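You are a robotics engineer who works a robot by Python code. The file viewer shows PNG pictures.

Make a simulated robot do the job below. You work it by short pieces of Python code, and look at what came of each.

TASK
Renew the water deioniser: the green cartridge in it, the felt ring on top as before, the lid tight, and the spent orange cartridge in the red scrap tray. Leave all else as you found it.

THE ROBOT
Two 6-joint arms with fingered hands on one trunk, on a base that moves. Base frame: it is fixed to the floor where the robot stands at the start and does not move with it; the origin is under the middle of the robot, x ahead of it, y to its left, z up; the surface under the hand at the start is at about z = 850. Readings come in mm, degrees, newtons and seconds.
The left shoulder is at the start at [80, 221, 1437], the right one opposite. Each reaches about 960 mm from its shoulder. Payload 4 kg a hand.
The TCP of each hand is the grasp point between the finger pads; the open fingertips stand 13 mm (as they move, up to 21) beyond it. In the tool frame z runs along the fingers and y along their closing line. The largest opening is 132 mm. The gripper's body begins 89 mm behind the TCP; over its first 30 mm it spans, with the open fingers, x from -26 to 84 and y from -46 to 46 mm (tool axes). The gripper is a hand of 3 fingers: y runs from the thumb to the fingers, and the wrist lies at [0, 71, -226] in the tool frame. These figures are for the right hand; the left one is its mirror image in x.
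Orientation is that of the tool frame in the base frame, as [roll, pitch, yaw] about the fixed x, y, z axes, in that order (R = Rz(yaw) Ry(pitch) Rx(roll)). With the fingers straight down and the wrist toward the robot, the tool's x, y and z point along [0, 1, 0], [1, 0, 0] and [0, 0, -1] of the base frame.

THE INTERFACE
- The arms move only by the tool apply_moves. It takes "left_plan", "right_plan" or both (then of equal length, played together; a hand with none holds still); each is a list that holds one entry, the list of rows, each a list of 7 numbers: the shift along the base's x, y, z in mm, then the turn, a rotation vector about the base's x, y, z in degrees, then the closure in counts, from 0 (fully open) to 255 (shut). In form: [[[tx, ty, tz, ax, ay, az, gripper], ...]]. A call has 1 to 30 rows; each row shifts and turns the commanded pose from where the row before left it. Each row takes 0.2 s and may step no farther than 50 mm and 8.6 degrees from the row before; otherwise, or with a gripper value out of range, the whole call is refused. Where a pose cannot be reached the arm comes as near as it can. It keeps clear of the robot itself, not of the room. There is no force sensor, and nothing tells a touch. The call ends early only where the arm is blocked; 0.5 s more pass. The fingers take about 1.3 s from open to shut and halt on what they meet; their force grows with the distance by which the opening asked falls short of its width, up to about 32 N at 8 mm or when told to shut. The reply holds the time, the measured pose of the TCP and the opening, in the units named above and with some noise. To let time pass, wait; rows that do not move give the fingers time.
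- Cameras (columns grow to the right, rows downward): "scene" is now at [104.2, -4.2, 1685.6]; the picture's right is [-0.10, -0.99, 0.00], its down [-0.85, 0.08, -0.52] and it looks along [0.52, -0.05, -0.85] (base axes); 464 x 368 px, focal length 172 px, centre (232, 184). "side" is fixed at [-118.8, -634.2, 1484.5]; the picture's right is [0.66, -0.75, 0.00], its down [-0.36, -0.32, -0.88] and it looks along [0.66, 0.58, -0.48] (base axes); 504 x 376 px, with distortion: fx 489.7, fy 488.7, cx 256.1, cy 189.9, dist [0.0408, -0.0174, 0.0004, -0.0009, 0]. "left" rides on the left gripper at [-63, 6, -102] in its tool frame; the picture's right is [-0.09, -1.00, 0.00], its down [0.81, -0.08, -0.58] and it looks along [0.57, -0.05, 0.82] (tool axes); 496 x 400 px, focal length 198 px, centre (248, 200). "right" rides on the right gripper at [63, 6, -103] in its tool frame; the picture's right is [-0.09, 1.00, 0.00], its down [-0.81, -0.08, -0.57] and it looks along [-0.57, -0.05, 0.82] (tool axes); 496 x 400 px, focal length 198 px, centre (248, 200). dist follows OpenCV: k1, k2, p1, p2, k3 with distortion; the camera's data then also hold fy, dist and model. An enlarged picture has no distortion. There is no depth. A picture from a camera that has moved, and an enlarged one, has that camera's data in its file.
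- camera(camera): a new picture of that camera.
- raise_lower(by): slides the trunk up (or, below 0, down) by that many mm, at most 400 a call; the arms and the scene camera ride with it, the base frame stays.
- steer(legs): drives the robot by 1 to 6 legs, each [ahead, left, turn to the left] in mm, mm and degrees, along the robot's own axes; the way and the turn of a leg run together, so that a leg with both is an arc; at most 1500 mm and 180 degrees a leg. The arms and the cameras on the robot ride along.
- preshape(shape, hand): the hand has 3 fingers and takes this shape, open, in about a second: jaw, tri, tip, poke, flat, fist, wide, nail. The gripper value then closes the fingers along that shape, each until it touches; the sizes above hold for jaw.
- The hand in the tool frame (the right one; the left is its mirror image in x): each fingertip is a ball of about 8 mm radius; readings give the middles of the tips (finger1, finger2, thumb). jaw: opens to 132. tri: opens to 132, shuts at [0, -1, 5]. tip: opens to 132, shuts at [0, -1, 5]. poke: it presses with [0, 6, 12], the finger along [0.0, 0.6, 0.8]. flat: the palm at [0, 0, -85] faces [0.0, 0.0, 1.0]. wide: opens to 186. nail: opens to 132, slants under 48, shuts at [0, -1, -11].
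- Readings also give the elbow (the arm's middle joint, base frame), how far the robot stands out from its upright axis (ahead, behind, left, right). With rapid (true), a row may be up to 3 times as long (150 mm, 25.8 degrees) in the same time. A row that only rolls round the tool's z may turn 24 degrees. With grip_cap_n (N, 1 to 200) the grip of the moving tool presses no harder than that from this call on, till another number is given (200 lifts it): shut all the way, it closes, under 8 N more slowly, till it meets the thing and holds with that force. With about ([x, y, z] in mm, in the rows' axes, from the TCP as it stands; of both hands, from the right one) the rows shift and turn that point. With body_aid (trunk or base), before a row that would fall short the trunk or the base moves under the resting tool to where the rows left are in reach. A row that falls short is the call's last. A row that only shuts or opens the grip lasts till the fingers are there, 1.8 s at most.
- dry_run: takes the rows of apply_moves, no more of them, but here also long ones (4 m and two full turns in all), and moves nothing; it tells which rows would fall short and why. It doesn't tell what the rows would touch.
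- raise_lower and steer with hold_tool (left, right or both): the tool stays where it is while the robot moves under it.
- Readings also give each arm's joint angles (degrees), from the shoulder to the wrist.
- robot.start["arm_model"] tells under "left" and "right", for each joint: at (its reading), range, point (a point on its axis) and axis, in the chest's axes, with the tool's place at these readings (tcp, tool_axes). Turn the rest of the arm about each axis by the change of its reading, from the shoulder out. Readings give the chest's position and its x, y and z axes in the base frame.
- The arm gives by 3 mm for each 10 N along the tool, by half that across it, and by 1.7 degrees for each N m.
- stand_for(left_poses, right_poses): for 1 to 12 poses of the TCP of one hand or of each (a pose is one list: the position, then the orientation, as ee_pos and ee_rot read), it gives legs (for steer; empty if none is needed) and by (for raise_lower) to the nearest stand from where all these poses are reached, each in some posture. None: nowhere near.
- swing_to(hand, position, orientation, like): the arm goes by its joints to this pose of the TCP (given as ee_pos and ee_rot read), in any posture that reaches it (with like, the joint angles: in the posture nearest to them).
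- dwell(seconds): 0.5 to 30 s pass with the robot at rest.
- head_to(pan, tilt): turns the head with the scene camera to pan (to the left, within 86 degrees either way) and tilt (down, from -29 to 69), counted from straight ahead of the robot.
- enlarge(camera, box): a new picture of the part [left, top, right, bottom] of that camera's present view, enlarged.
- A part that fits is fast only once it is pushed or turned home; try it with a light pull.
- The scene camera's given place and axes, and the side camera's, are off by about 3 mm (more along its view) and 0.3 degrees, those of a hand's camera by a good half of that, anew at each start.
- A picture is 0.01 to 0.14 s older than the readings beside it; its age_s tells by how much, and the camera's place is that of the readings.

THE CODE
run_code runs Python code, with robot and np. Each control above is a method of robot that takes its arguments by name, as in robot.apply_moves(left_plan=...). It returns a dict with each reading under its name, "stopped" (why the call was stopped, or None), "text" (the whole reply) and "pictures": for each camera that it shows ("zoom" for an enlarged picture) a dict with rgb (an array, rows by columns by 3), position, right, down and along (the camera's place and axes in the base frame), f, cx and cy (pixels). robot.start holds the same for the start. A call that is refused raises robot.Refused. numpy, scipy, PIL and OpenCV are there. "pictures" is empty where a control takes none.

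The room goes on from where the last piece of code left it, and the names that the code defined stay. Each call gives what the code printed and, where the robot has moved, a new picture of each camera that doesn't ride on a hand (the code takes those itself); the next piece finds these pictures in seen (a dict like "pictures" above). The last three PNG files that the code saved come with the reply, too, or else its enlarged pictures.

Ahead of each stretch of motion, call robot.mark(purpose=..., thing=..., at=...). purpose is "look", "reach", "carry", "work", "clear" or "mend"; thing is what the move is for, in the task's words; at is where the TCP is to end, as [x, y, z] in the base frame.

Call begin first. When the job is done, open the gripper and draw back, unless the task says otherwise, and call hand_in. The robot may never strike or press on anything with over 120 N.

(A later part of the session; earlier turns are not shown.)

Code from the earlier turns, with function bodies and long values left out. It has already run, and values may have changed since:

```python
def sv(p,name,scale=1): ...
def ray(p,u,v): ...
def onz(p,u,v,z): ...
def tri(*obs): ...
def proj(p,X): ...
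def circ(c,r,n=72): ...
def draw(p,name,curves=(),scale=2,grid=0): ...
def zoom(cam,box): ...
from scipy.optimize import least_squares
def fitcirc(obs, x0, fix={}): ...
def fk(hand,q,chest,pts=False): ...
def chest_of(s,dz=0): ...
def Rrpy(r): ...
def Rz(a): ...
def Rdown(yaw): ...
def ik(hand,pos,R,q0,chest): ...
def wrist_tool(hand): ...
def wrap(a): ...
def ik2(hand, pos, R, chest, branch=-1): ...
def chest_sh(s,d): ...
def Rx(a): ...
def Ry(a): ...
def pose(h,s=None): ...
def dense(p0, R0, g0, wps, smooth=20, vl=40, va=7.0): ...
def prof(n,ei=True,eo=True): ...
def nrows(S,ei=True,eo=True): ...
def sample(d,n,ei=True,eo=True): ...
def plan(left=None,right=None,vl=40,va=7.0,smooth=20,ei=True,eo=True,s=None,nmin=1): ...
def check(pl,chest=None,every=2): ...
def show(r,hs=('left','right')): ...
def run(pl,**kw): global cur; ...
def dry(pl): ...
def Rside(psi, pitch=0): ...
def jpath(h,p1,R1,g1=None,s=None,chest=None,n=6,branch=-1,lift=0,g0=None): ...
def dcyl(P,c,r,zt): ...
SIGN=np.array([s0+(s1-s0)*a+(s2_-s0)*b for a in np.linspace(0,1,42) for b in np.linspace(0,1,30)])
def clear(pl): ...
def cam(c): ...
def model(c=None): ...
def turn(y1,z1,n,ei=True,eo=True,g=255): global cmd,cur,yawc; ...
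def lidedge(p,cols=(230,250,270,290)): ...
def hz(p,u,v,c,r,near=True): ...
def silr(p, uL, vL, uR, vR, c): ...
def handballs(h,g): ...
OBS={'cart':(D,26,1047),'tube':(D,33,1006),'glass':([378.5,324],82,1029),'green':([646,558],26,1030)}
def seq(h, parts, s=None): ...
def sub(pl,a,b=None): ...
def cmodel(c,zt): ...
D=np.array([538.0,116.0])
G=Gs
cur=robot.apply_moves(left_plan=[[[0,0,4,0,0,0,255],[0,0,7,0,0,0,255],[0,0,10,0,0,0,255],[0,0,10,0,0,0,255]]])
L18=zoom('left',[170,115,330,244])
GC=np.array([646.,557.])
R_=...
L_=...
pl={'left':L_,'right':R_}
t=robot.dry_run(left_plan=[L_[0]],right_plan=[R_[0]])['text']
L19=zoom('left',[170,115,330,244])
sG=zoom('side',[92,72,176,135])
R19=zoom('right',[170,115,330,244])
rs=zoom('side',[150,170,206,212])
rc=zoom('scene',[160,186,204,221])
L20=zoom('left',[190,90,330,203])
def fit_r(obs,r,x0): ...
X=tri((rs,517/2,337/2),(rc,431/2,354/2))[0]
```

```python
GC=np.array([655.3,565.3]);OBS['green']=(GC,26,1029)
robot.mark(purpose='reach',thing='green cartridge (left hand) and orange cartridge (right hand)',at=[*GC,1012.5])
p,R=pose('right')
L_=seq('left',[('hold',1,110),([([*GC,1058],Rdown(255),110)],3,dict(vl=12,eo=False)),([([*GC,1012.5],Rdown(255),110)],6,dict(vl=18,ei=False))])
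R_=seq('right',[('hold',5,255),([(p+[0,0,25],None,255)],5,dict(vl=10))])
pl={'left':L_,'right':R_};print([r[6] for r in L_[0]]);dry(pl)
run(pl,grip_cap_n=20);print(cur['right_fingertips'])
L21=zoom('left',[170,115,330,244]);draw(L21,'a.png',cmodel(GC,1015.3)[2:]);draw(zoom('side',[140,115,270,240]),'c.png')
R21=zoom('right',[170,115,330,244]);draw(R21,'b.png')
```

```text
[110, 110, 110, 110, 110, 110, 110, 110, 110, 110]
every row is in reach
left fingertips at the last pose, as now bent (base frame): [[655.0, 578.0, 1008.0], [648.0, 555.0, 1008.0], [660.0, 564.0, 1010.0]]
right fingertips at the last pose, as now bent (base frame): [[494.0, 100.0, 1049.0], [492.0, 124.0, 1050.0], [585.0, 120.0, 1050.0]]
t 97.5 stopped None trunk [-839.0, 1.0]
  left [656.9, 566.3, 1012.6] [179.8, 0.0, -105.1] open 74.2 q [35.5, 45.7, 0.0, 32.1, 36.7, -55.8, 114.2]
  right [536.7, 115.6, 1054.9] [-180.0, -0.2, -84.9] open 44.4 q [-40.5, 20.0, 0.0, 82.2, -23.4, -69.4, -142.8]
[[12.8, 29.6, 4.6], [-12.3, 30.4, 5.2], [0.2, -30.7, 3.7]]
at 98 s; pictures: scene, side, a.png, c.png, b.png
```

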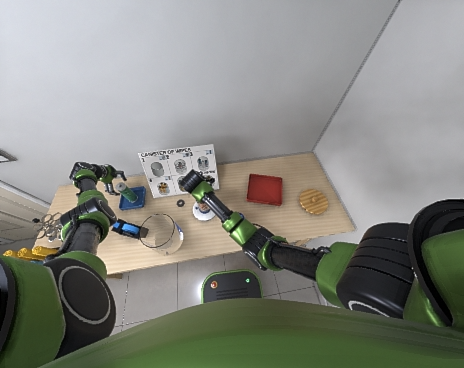

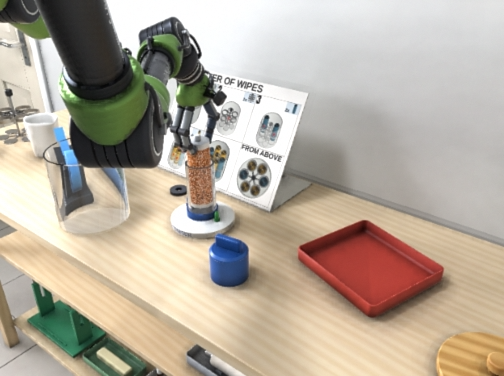

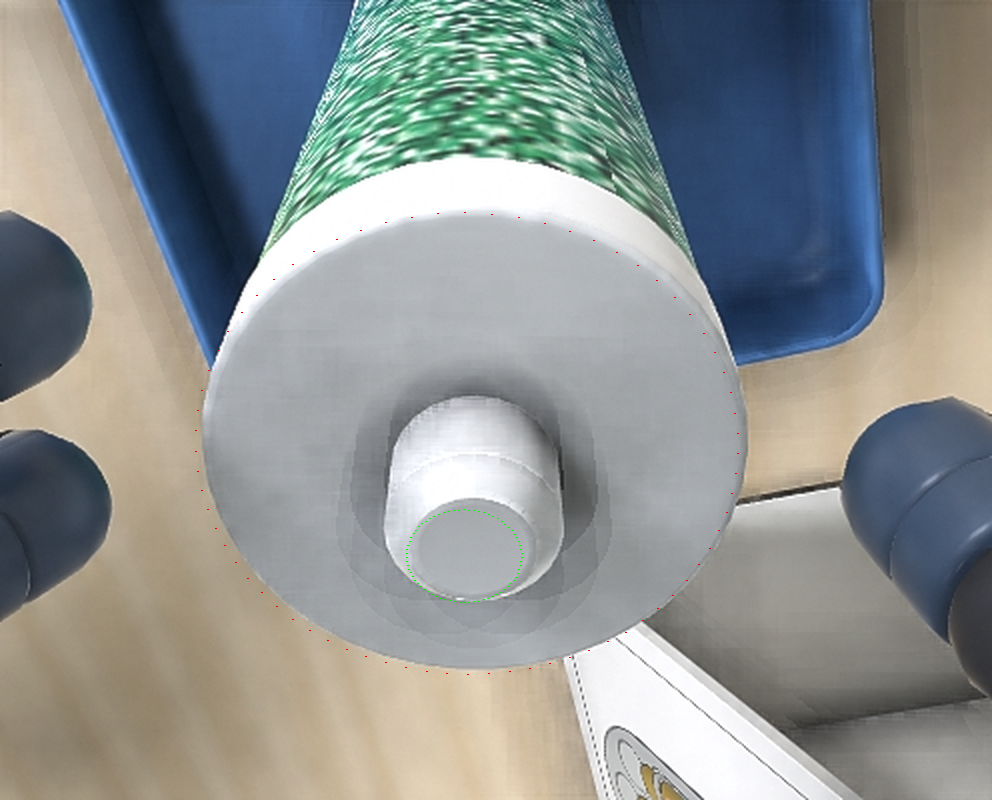

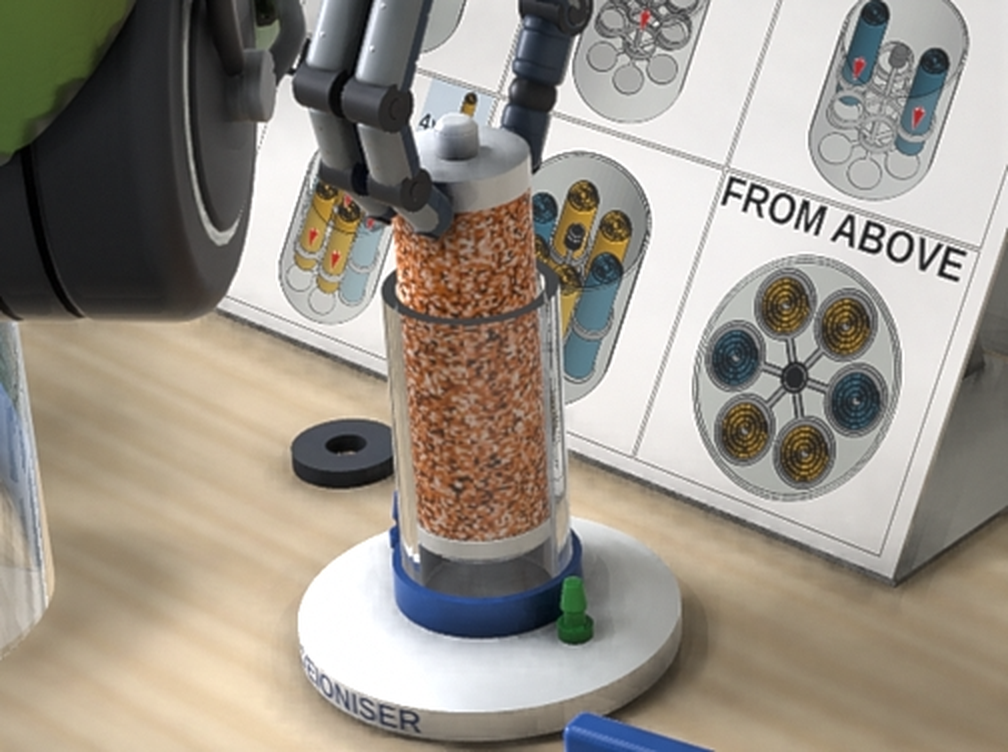

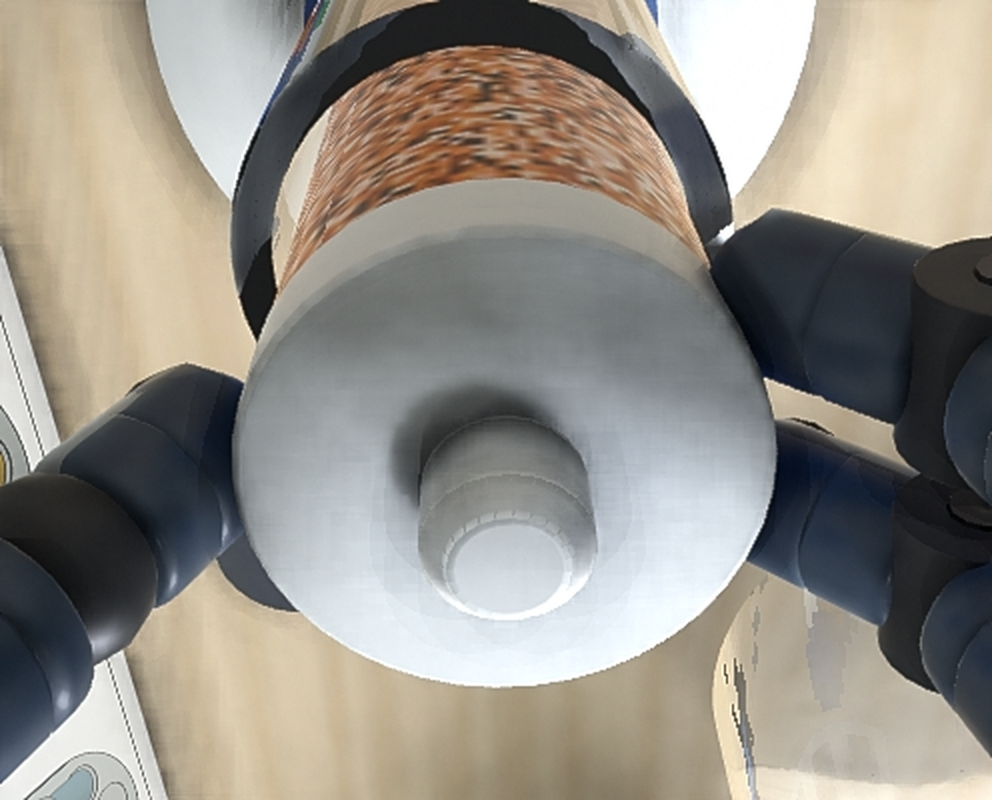

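```python
def intool(h,X,s=None):
    p,R=pose(h,s);return R.T@(np.asarray(X)-p)
def toolpic(pic,h,s=None):
    p,R=pose(h,s);q=dict(pic);q['position']=R.T@(np.asarray(pic['position'])-p)
    for k in ('right','down','along'):q[k]=R.T@np.asarray(pic[k])
    return q
T21=toolpic(L21,'left');T18=dict(T21);T18['rgb']=L18['rgb']
print('green in tool',fit_r([(T21,[(203,420),(746,430),(480,668),(475,210),(290,610),(670,610)])],26,[0,0,-3]))
print('ring in tool',fit_r([(T18,[(215,430),(462,637),(460,218),(300,583),(630,570),(650,290)])],24,[0,0,3]))
TR=toolpic(R21,'right');print('orange in tool',fit_r([(TR,[(233,450),(776,455),(500,687),(500,233),(330,636),(680,633)])],26,[0,0,-3]))
```

```text
green in tool (array([ 1.2,  0.4, -2.3]), array([ 0.2, -0.2, -0.6, -0.1,  0.1,  0.6]))
ring in tool (array([1.5, 2.2, 1.8]), array([-0.1,  0.3, -0.3,  0. , -0.5,  0.5]))
orange in tool (array([-3.1,  0.4, -2.4]), array([ 0.1,  0. , -0.2, -0.1,  0. ,  0.1]))
at 98 s; pictures: none, as the robot has not moved
```

```python
RT=np.array([637.,-267.])
pL,RL=pose('left');pR,RR=pose('right')
pl0=pL+[1.45,-0.4,0]
L_=seq('left',[([(pl0,None,140)],1,{}),('hold',4,255),([(pl0+[0,0,75],None,255),([610,400,1175],Rdown(243),255),([545,170,1205],Rdown(227),255),([*D,1195],Rdown(225),255)],22,dict(vl=32,smooth=18))])
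R_=seq('right',[([(pR+[0,0,150],None,255),([590,-90,1195],Rdown(275),255),([*RT,1110],Rdown(275),255),([*RT,1030],Rdown(275),255)],27,dict(vl=30,smooth=12))])
pl={'left':L_,'right':R_};check(pl,every=3);dry(pl)
Gs=dict(G);G.update(left=165,right=165)
pp={h:([r[:6]+[165] for r in v[0]],v[1],v[2]) for h,v in pl.items()};clear(sub(pp,6));G=Gs
for h in pl:
    B=pl[h][1]-[0,0,162];print(h,'cartridge bottom');print(np.c_[B,[np.linalg.norm(SIGN-b,axis=1).min()-26 for b in B]][4:20])
```

```text
left 27 rows
   0 [ 656.9  566.3 1012.6] W [ 589.4  584.5 1238.5] [ 35.5  47.9   0.   27.2  37.7 -53.9 112.4] 0.0 25
   3 [ 658.4  565.9 1012.6] W [ 590.9  584.1 1238.5] [ 35.4  48.5   0.   26.2  37.9 -53.4 112.1] 0.0 24
   6 [ 658.3  565.9 1019.9] W [ 590.9  584.1 1245.8] [ 35.4  47.1   0.   30.2  36.8 -55.5 114. ] 0.0 28
   9 [ 656.4  559.1 1084.8] W [ 589.   577.9 1310.6] [ 35.   41.5   0.   51.6  32.1 -68.6 124. ] 0.0 46
   12 [ 635.3  486.8 1129.3] W [ 569.6  511.8 1355. ] [ 30.7  32.    0.   75.6  30.5 -81.5 131.1] 0.0 34
   15 [ 613.2  411.  1168.3] W [ 549.9  442.2 1393.9] [ 25.2  26.1   0.   92.1  30.1 -90.5 136.5] 0.0 24
   18 [ 589.6  327.9 1184.4] W [ 529.7  365.4 1410. ] [ 17.8  20.6   0.  103.8  29.5 -95.2 140.8] 0.0 20
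   21 [ 565.9  243.8 1195.4] W [ 510.1  287.2 1421. ] [  8.7  16.6   0.  112.   28.1 -97.7 145.1] 0.0 17
   24 [ 544.   159.  1202.1] W [ 492.6  207.5 1427.7] [ -2.   14.3   0.  116.8  25.4 -98.  149.8] 0.0 17
   27 [ 538.  116. 1195.] W [ 488.1  166.  1420.6] [ -7.8  13.5   0.  116.5  23.  -95.7 152.2] 0.0 19
right 27 rows
   0 [ 536.7  115.6 1054.9] W [ 466.2  110.1 1280.5] [ -40.6   20.1    0.    81.8  -23.6  -69.4 -142.7] 0.0 29
   3 [ 536.7  115.6 1094.4] W [ 466.2  110.1 1320. ] [ -40.6   21.1    0.    87.   -22.8  -75.1 -145.2] 0.0 27
   6 [ 536.7  115.6 1173.4] W [ 466.2  110.1 1399. ] [ -40.6   24.8    0.    95.1  -22.1  -85.9 -149.8] 0.0 22
   9 [ 550.6   62.  1202.3] W [ 480.1   56.3 1427.9] [ -34.7   23.8    0.   102.1  -18.6  -89.8 -156.5] 0.0 16
   12 [ 570.4  -14.4 1198.6] W [ 499.9  -20.3 1424.3] [ -25.5   20.7    0.   106.3  -13.   -88.9 -163.8] 0.0 8
   15 [ 590.2  -90.5 1193. ] W [ 519.7  -96.7 1418.6] [ -15.7   19.2    0.   107.6   -6.8  -87.3 -171.4] 0.0 1
   18 [ 608.7 -160.4 1161.2] W [ 538.2 -166.6 1386.8] [  -6.7   17.6    0.   104.    -1.1  -81.6 -178.6] 0.0 -7
   21 [ 627.1 -229.6 1127.9] W [ 556.6 -235.8 1353.6] [  1.9  17.8   0.   97.6   4.6 -75.7 173.6] 0.0 -2
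   24 [ 637.  -267.  1069.5] W [ 566.5 -273.2 1295.1] [  6.3  17.5   0.   88.1   7.9 -66.3 168.2] 0.0 4
   27 [ 637. -267. 1030.] W [ 566.5 -273.2 1255.6] [  6.3  16.8   0.   82.4   8.3 -60.1 167.2] 0.0 5
right hand would fall short: row 17, 18, 19, 20, 21, 22, 23 (row 17: joint 6 at its end (1 is at the shoulder); short by 28.0 mm and 1.0 degrees; another posture of the arm reaches the last pose; with body_aid the robot looks for a place from which the rows are in reach)
left fingertips at the last pose, as now bent (base frame): [[514.0, 155.0, 1190.0], [497.0, 138.0, 1190.0], [570.0, 83.0, 1191.0]]
right fingertips at the last pose, as now bent (base frame): [[610.0, -282.0, 1024.0], [607.0, -258.0, 1025.0], [669.0, -265.0, 1025.0]]
left {'cart': (134, 21), 'tube': (175, 21), 'glass': (169, 13), 'green': (-5, 0), 'lid': (293, 21), 'table': (155, 0), 'sign': (103, 0)}
right {'cart': (112, 0), 'tube': (153, 0), 'glass': (198, 0), 'green': (442, 0), 'lid': (215, 21), 'table': (166, 21), 'sign': (226, 6)}
hands 273 21
left cartridge bottom
[[ 658.4  565.9  850.6  106.8]
 [ 658.4  565.9  850.6  106.8]
 [ 658.3  565.9  857.9  106.1]
 [ 658.3  565.9  872.6  104.9]
 [ 658.3  565.6  894.6  103.9]
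 [ 656.4  559.1  922.8   98.2]
 [ 649.9  537.   940.6   80.4]
 [ 642.6  511.9  954.    64. ]
 [ 635.3  486.8  967.3   54.6]
 [ 628.   461.6  980.5   55.1]
 [ 620.6  436.5  993.8   64.8]
 [ 613.2  411.  1006.3   79.3]
 [ 605.5  383.9 1014.5   91.8]
 [ 597.6  356.  1018.7  102.6]
 [ 589.6  327.9 1022.4  112.9]
 [ 581.7  299.9 1026.1  123.2]]
right cartridge bottom
[[ 536.7  115.6  958.7  136.9]
 [ 536.7  115.6  985.1  150.9]
 [ 536.7  115.6 1011.4  164.8]
 [ 537.7  111.8 1037.   177.8]
 [ 544.    87.5 1041.5  176.4]
 [ 550.6   62.  1040.3  171.7]
 [ 557.2   36.6 1039.1  167. ]
 [ 563.8   11.1 1037.9  162.4]
 [ 570.4  -14.4 1036.6  159.9]
 [ 577.   -39.8 1035.4  161.2]
 [ 583.6  -65.3 1034.2  166. ]
 [ 590.2  -90.5 1031.   173.3]
 [ 596.4 -114.2 1021.4  180. ]
 [ 602.6 -137.3 1010.3  188.7]
 [ 608.7 -160.4  999.2  199.9]
 [ 614.8 -183.5  988.1  213.2]]
at 98 s; pictures: scene, side
```

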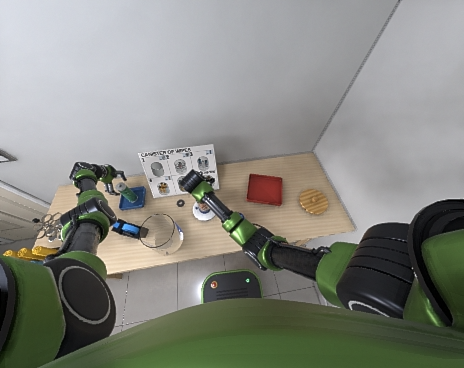

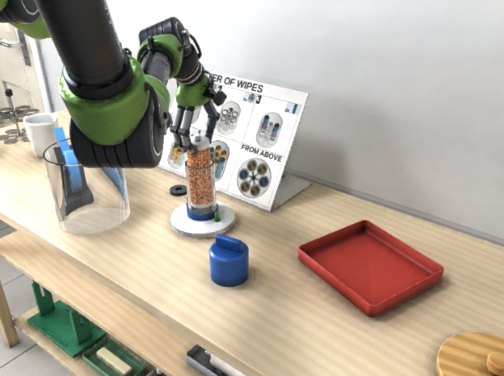

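```python
L_=seq('left',[([(pl0,None,140)],1,{}),('hold',4,255),([(pl0+[0,0,75],None,255),([605,400,1165],Rdown(243),255),([545,170,1203],Rdown(227),255),([*D,1198],Rdown(225),255),([*D,1183],Rdown(225),255)],23,dict(vl=32,smooth=14))])
R_=seq('right',[([(pR+[0,0,142],None,255),([590,-90,1180],Rdown(256),255),([*RT,1100],Rdown(240),255),([*RT,1030],Rdown(240),255)],28,dict(vl=30,smooth=12))])
pl={'left':L_,'right':R_};t=robot.dry_run(left_plan=[L_[0]],right_plan=[R_[0]])['text'];print(t);assert 'every row' in t
print(R_[1][5:11],L_[1][20:])
robot.mark(purpose='carry',thing='orange cartridge to the red scrap tray; green cartridge to the deioniser',at=[*RT,1013])
run(pl);print(cur['left_fingertips'],cur['right_fingertips'])
L22=zoom('left',[170,85,330,214]);draw(L22,'a.png',[circ([*D,1005.4],33),circ([*D,1005.4],27.6)])
oS=zoom('side',[310,160,440,310]);draw(oS,'c.png')
R22=cam('right');draw(R22,'b.png')
```

```text
every row is in reach
left fingertips at the last pose, as now bent (base frame): [[514.0, 155.0, 1177.0], [497.0, 138.0, 1177.0], [570.0, 82.0, 1179.0]]
right fingertips at the last pose, as now bent (base frame): [[607.0, -262.0, 1025.0], [618.0, -241.0, 1025.0], [665.0, -282.0, 1026.0]]
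[[ 536.7  115.6 1140.6]
 [ 536.7  115.6 1165.1]
 [ 537.4  112.9 1189.2]
 [ 543.    91.2 1194.8]
 [ 549.2   67.5 1192.9]
 [ 555.3   43.9 1191. ]] [[ 575.2  285.7 1183.9]
 [ 568.2  258.8 1188.3]
 [ 561.1  231.9 1192.8]
 [ 554.1  205.  1197.2]
 [ 547.4  177.9 1201.1]
 [ 542.5  150.2 1201. ]
 [ 539.8  129.6 1197.8]
 [ 538.4  118.8 1189.4]
 [ 538.   116.  1183. ]]
t 104.4 stopped None trunk [-839.0, 1.0]
  left [537.1, 114.6, 1183.6] [-179.9, 0.1, -134.9] open 0.0 q [-8.0, 11.8, 0.0, 116.6, 22.7, -93.9, 151.6]
  right [639.8, -268.3, 1030.5] [179.7, 0.3, -120.1] open 44.4 q [1.4, 17.9, 0.0, 81.2, -19.7, -64.2, -148.1]
[[-12.2, 2.8, 4.4], [11.9, 3.3, 4.1], [0.4, -0.1, 0.9]] [[12.8, 29.6, 4.6], [-12.1, 30.3, 4.2], [0.2, -30.7, 3.7]]
at 104 s; pictures: scene, side, a.png, c.png, b.png
```

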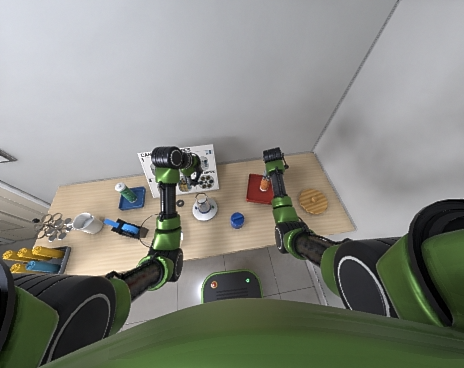

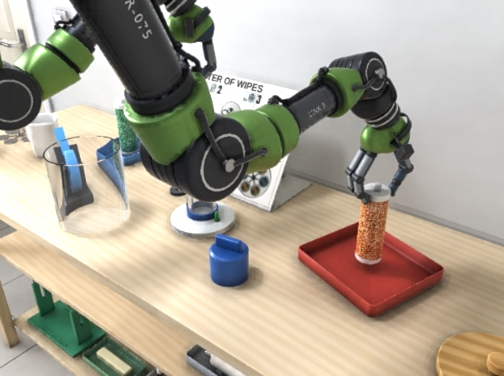

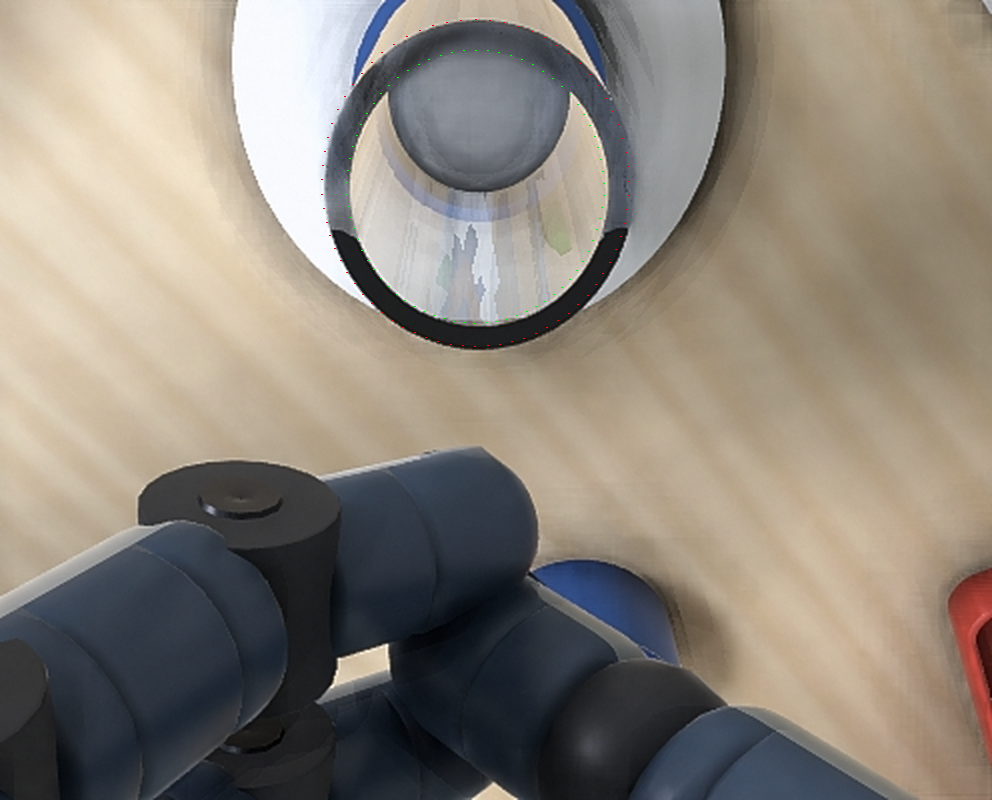

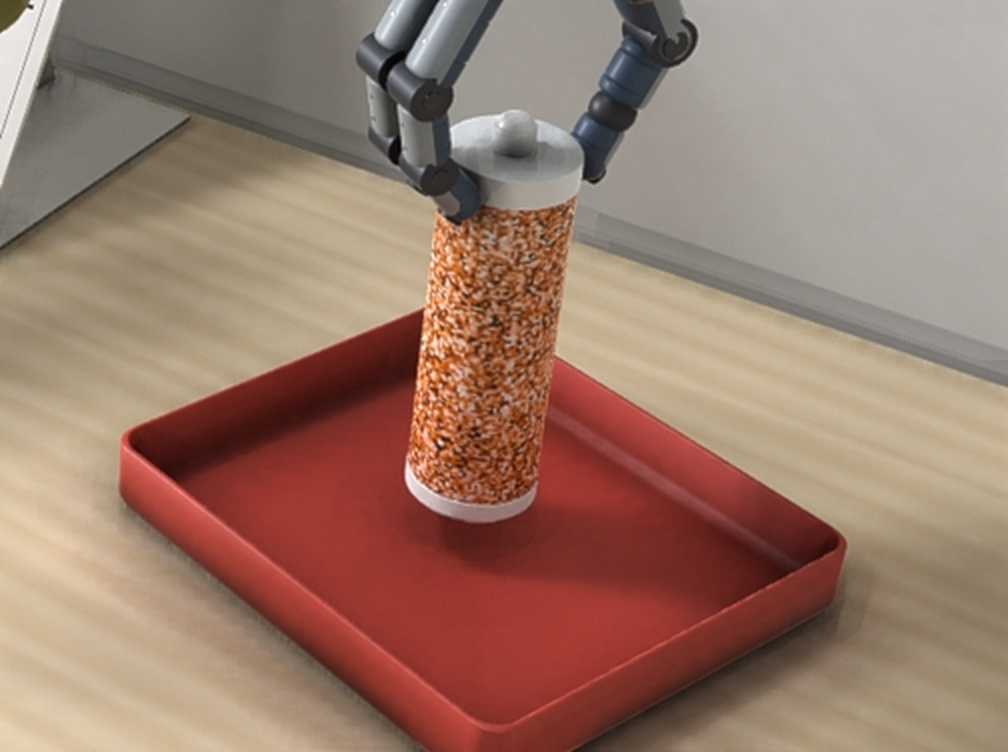

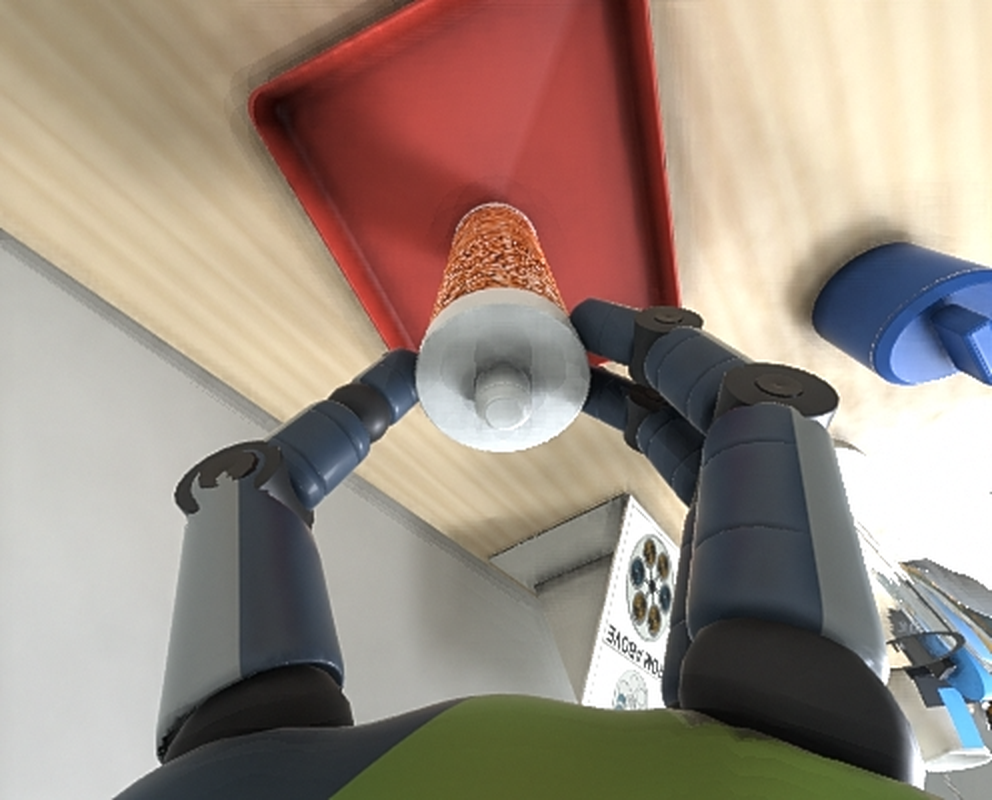

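```python
gS=zoom('side',[92,92,176,155]);draw(gS,'a.png')
gC=zoom('scene',[100,168,160,216]);draw(gC,'b.png',cmodel(GC,1015.3)[2:]+[circ([*GC,855],26)])
print(cur['text'])
```

```text
time: 104.4
left_ee_pos: [537.1, 114.6, 1183.6]
left_ee_rot: [-179.9, 0.1, -134.9]
left_opening: 0.0
left_shape: jaw
left_fingertips: [[-12.2, 2.8, 4.4], [11.9, 3.3, 4.1], [0.4, -0.1, 0.9]]
left_joint angles: [-8.0, 11.8, 0.0, 116.6, 22.7, -93.9, 151.6]
left_elbow: [192.6, 202.8, 1228.3]
right_ee_pos: [639.8, -268.3, 1030.5]
right_ee_rot: [179.7, 0.3, -120.1]
right_opening: 44.4
right_shape: jaw
right_fingertips: [[12.8, 29.6, 4.6], [-12.1, 30.3, 4.2], [0.2, -30.7, 3.7]]
right_joint angles: [1.4, 17.9, 0.0, 81.2, -19.7, -64.2, -148.1]
right_elbow: [233.1, -223.5, 1240.5]
left joints allow a turn about the tool's z of: [40.0, -20.0]
right joints allow a turn about the tool's z of: [110.0, -20.0]
trunk travel left (down, up): [-839.0, 1.0]
robot x, y, heading: [-0.9, 1.0, -0.0]
stands out: [705.0, 290.0, 301.0, 347.0]
chest position: [4.8, -0.9, 1586.1]
chest axes: [[1.0, 0.0, -0.0029], [0.0, 1.0, 0.0003], [0.0029, -0.0003, 1.0]]
head pan, tilt: [-5.8, 58.3]
at 104 s; pictures: a.png, b.png
```

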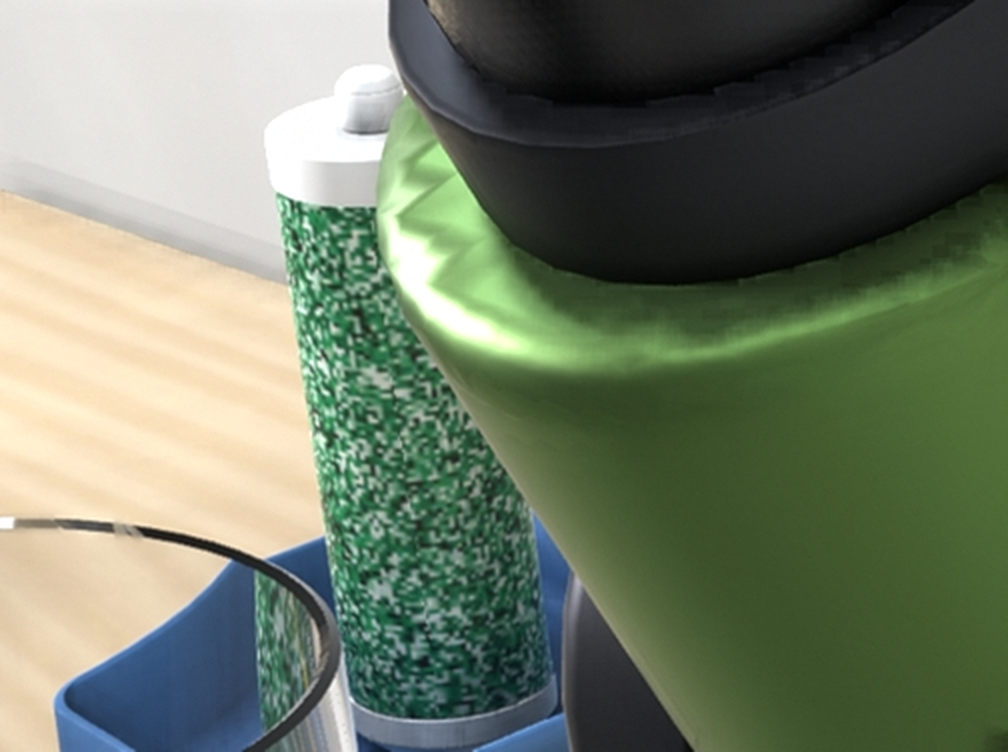

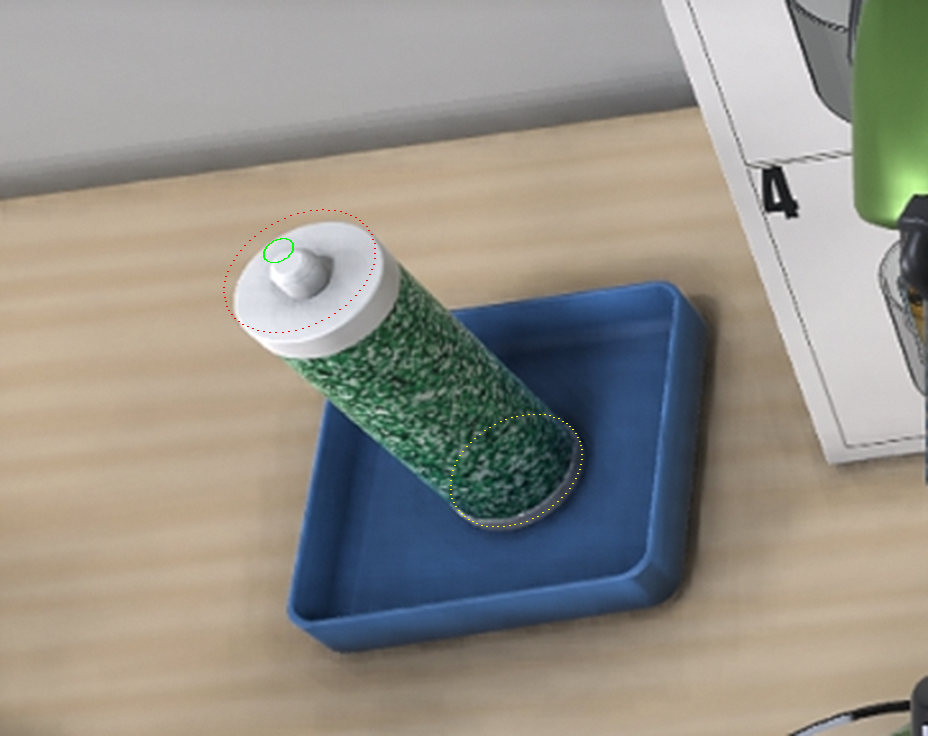

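```python
pL,RL=pose('left');pR,RR=pose('right')
tg=pl0+[-1.0,-0.5,-0.5]
L_=seq('left',[([([580,300,1130],Rdown(237),110),([645,520,1082],Rdown(253),110),([tg[0],tg[1],1068],Rdown(255),110),(tg,Rdown(255),110)],19,dict(vl=40,smooth=12))])
R_=seq('right',[([([pR[0],pR[1],1009.8],Rdown(240),255)],6,dict(vl=8)),('hold',1,255),('hold',5,105),([([pR[0],pR[1],1075],Rdown(240),100)],7,dict(vl=20))])
pl={'left':L_,'right':R_};print([r[6] for r in L_[0]]);clear(sub(pl,4));t=robot.dry_run(left_plan=[L_[0]],right_plan=[R_[0]])['text'];print(t);assert 'every row' in t
robot.mark(purpose='mend',thing='green cartridge (left hand grips anew); orange cartridge set in the red scrap tray',at=list(map(float,tg)))
run(pl)
L23=zoom('left',[170,115,330,244]);draw(L23,'a.png',cmodel(GC,1015.3)[2:])
oS=zoom('side',[310,160,440,310]);draw(oS,'c.png')
```

```text
[249, 237, 218, 194, 170, 145, 121, 110, 110, 110, 110, 110, 110, 110, 110, 110, 110, 110, 110]
left {'cart': (110, 0), 'tube': (146, 0), 'glass': (113, 4), 'green': (10, 13), 'lid': (316, 0), 'table': (148, 15), 'sign': (83, 10)}
right {'cart': (308, 9), 'tube': (304, 4), 'glass': (488, 8), 'green': (741, 8), 'lid': (192, 8), 'table': (145, 2), 'sign': (284, 8)}
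hands 317 0
every row is in reach
left fingertips at the last pose, as now bent (base frame): [[657.0, 578.0, 1007.0], [651.0, 555.0, 1007.0], [657.0, 566.0, 1010.0]]
right fingertips at the last pose, as now bent (base frame): [[607.0, -262.0, 1069.0], [619.0, -241.0, 1069.0], [665.0, -282.0, 1070.0]]
t 109.7 stopped None trunk [-839.0, 1.0]
  left [655.7, 565.3, 1011.5] [-180.0, -0.2, -105.0] open 75.0 q [35.7, 46.1, 0.0, 30.8, 37.5, -55.1, 113.3]
  right [639.9, -266.5, 1074.4] [-179.7, 0.0, -120.3] open 78.5 q [1.2, 18.3, 0.0, 87.9, -19.3, -70.5, -150.4]
at 110 s; pictures: scene, side, a.png, c.png
```

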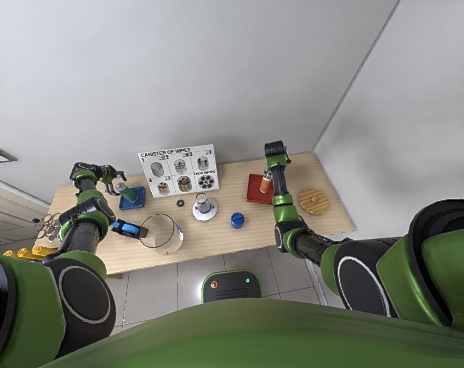

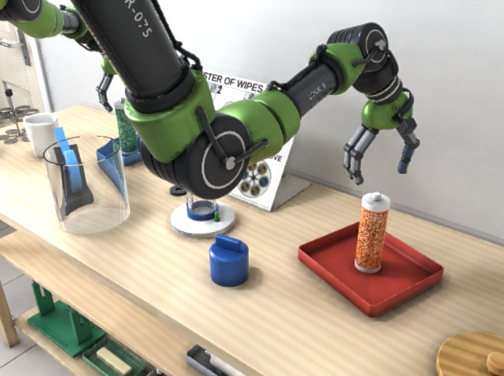

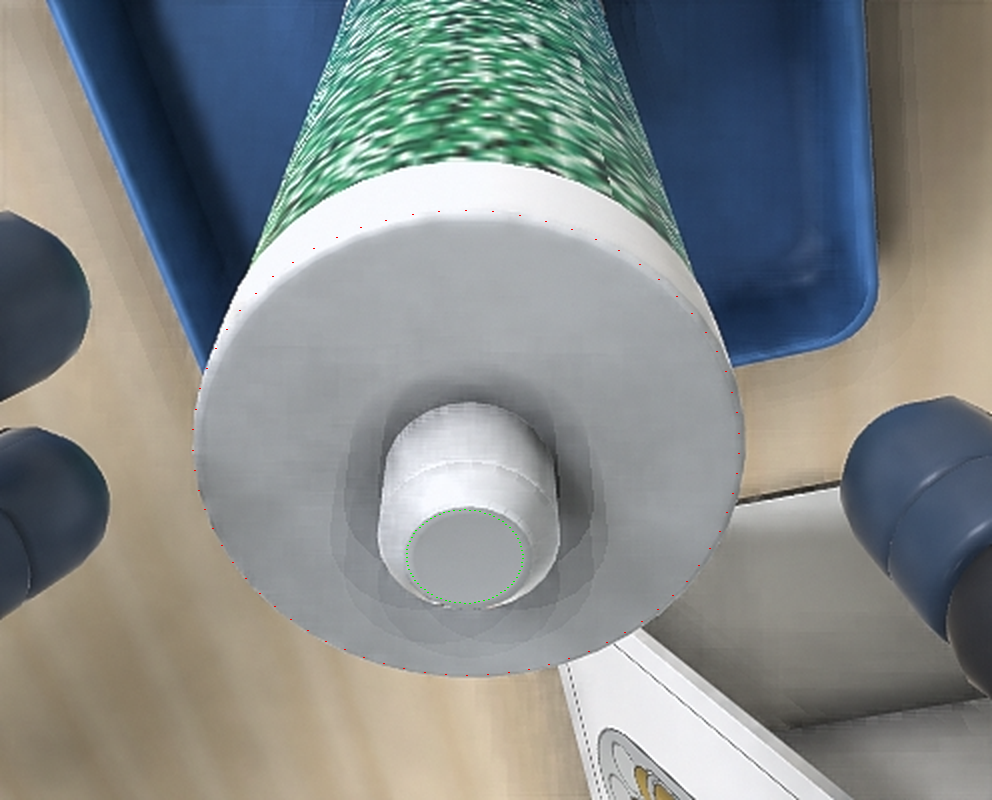

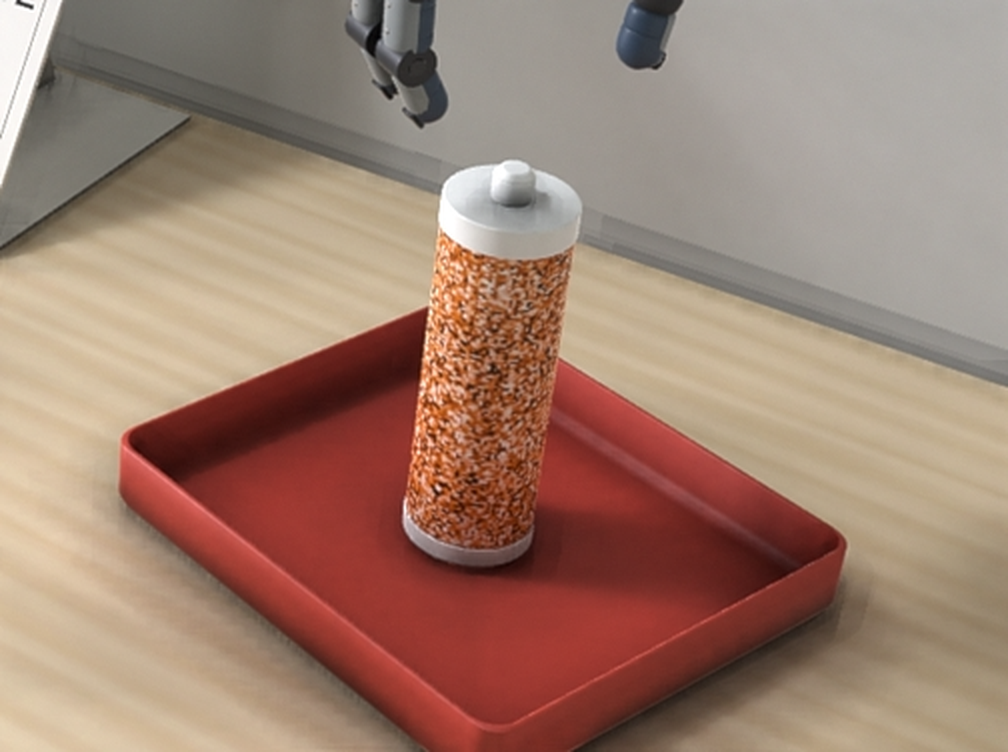

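```python
t0=cur['time']
cur=robot.apply_moves(left_plan=[[[0.7,-0.2,0,0,0,0,125],[0,0,0,0,0,0,255]]],grip_cap_n=20);G['left']=255;show(cur,['left']);print(cur['left_fingertips'],cur['time']-t0)
L24=zoom('left',[170,115,330,244]);draw(L24,'a.png')
```

```text
t 111.8 stopped None trunk [-839.0, 1.0]
  left [657.0, 565.8, 1010.7] [179.9, -0.2, -105.0] open 44.9 q [35.6, 46.2, 0.0, 30.6, 37.4, -55.0, 113.4]
[[-11.3, 31.5, 5.0], [12.5, 29.9, 6.1], [-0.6, -29.0, 3.7]] 2.0999999999999943
at 112 s; pictures: scene, side, a.png
```

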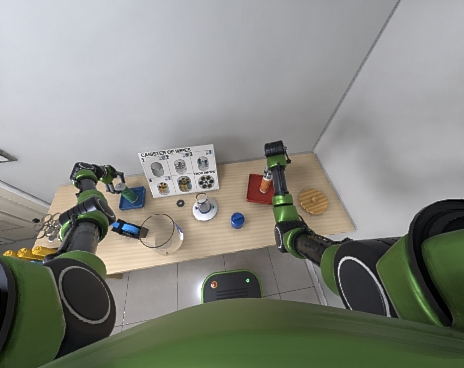

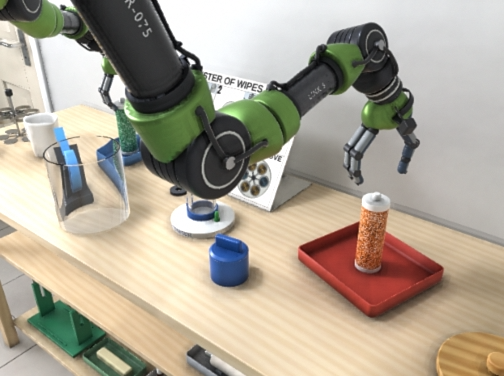

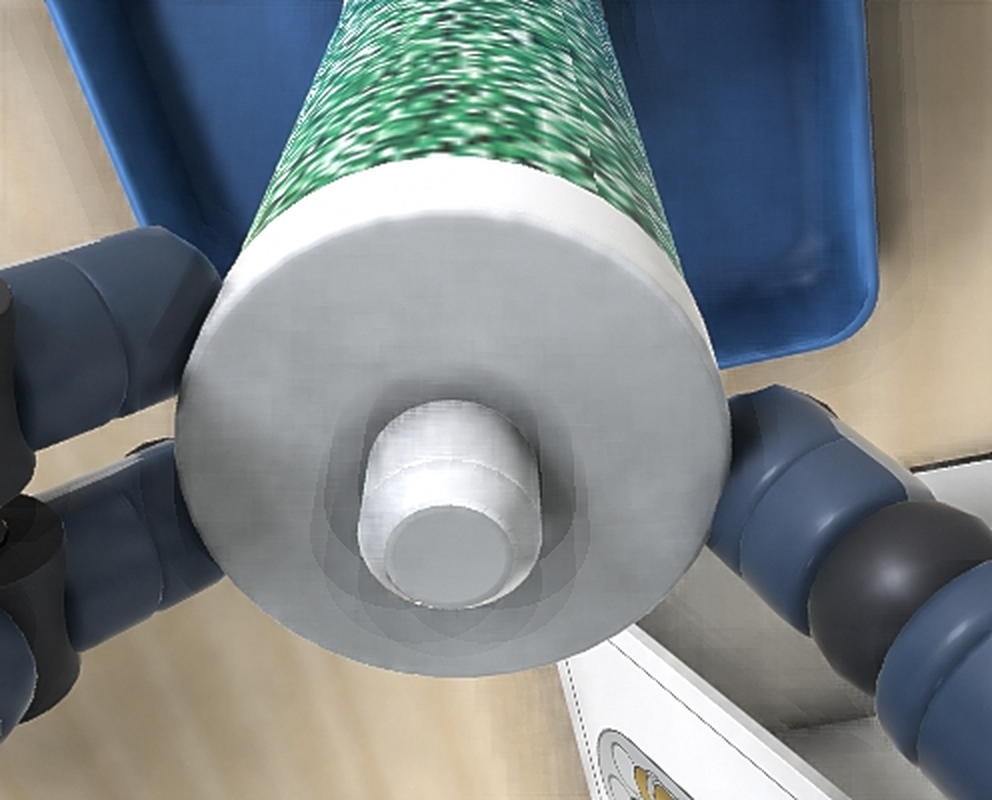

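```python
robot.mark(purpose='carry',thing='green cartridge to the deioniser',at=[*D,1030])
pL,RL=pose('left')
run(plan(left=[(pL+[0,0,60],None,255)],vl=18,eo=False))
L25=zoom('left',[170,115,330,244]);draw(L25,'a.png');draw(zoom('scene',[100,160,160,208]),'b.png')
```

```text
t 113.7 stopped None trunk [-839.0, 1.0]
  left [657.2, 565.1, 1071.1] [-180.0, -0.2, -105.0] open 44.9 q [35.6, 41.9, 0.0, 49.0, 32.9, -66.5, 122.6]
at 114 s; pictures: scene, side, a.png, b.png
```

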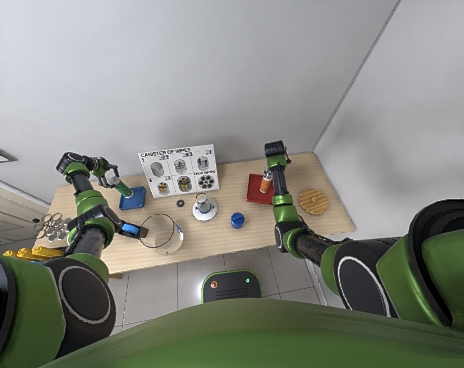

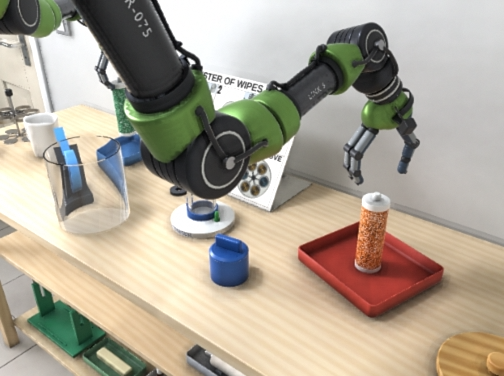

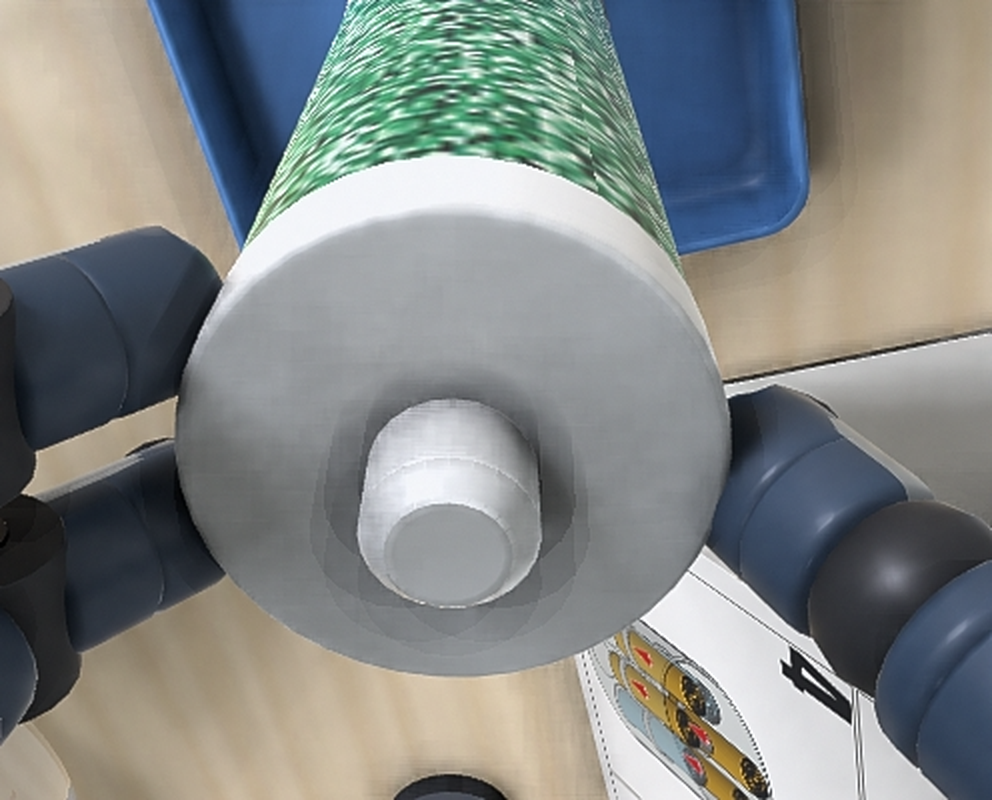

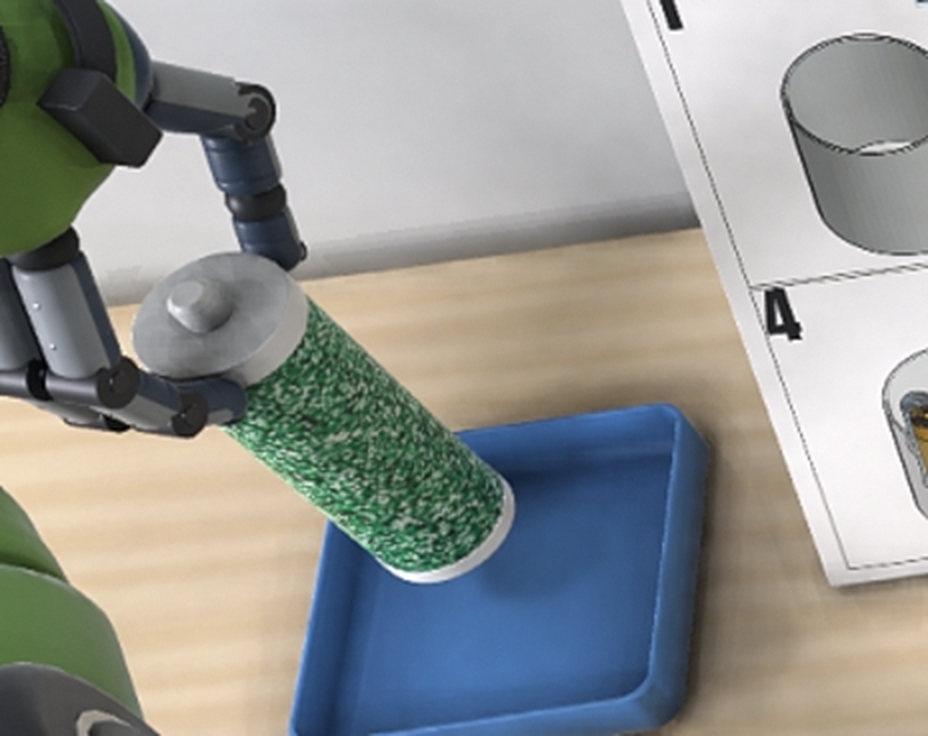

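```python
pL,RL=pose('left');pR,RR=pose('right')
TI=np.array([540.3,115.5])
L_=seq('left',[([(pL+[0,0,20],None,255),([600,400,1165],Rdown(243),255),([547,170,1198],Rdown(227),255),([*TI,1195],Rdown(225),255),([*TI,1178],Rdown(225),255)],21,dict(vl=32,smooth=14))])
R_=seq('right',[([([540,-170,1085],Rdown(248),70),([445,-72,1035],Rdown(258),55)],12,dict(vl=32,smooth=30)),('hold',9,None)])
pl={'left':L_,'right':R_};OBS['orange']=(np.array([640,-267.]),26,1030);OBS.pop('green');OBS.pop('cart');clear(pl)
t=robot.dry_run(left_plan=[L_[0]],right_plan=[R_[0]])['text'];print(t);assert 'every row' in t
run(pl)
L26=zoom('left',[190,85,300,174]);draw(L26,'a.png',[circ([*D,1005.4],33),circ([*D,1005.4],27.6)])
R26=cam('right');draw(R26,'b.png',[circ([*D,1005.4],33)])
S26=zoom('side',[145,95,257,180]);draw(S26,'c.png')
```

```text
left {'tube': (158, 21), 'glass': (170, 12), 'lid': (278, 21), 'orange': (363, 21), 'table': (207, 0), 'sign': (115, 4)}
right {'tube': (163, 12), 'glass': (279, 21), 'lid': (83, 12), 'orange': (32, 2), 'table': (171, 21), 'sign': (249, 12)}
hands 139 21
every row is in reach
left fingertips at the last pose, as now bent (base frame): [[526.0, 147.0, 1173.0], [511.0, 128.0, 1173.0], [561.0, 95.0, 1175.0]]
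right fingertips at the last pose, as now bent (base frame): [[395.0, -75.0, 1030.0], [400.0, -51.0, 1030.0], [491.0, -83.0, 1031.0]]
t 119.1 stopped None trunk [-839.0, 1.0]
  left [540.8, 113.9, 1178.7] [180.0, 0.2, -134.7] open 44.6 q [-7.9, 12.2, 0.0, 115.3, 22.6, -93.2, 151.3]
  right [443.5, -72.0, 1035.3] [179.8, -0.1, -101.8] open 103.2 q [-29.0, -6.6, 0.0, 111.7, -25.9, -74.5, -139.1]
at 119 s; pictures: scene, side, a.png, b.png, c.png
```

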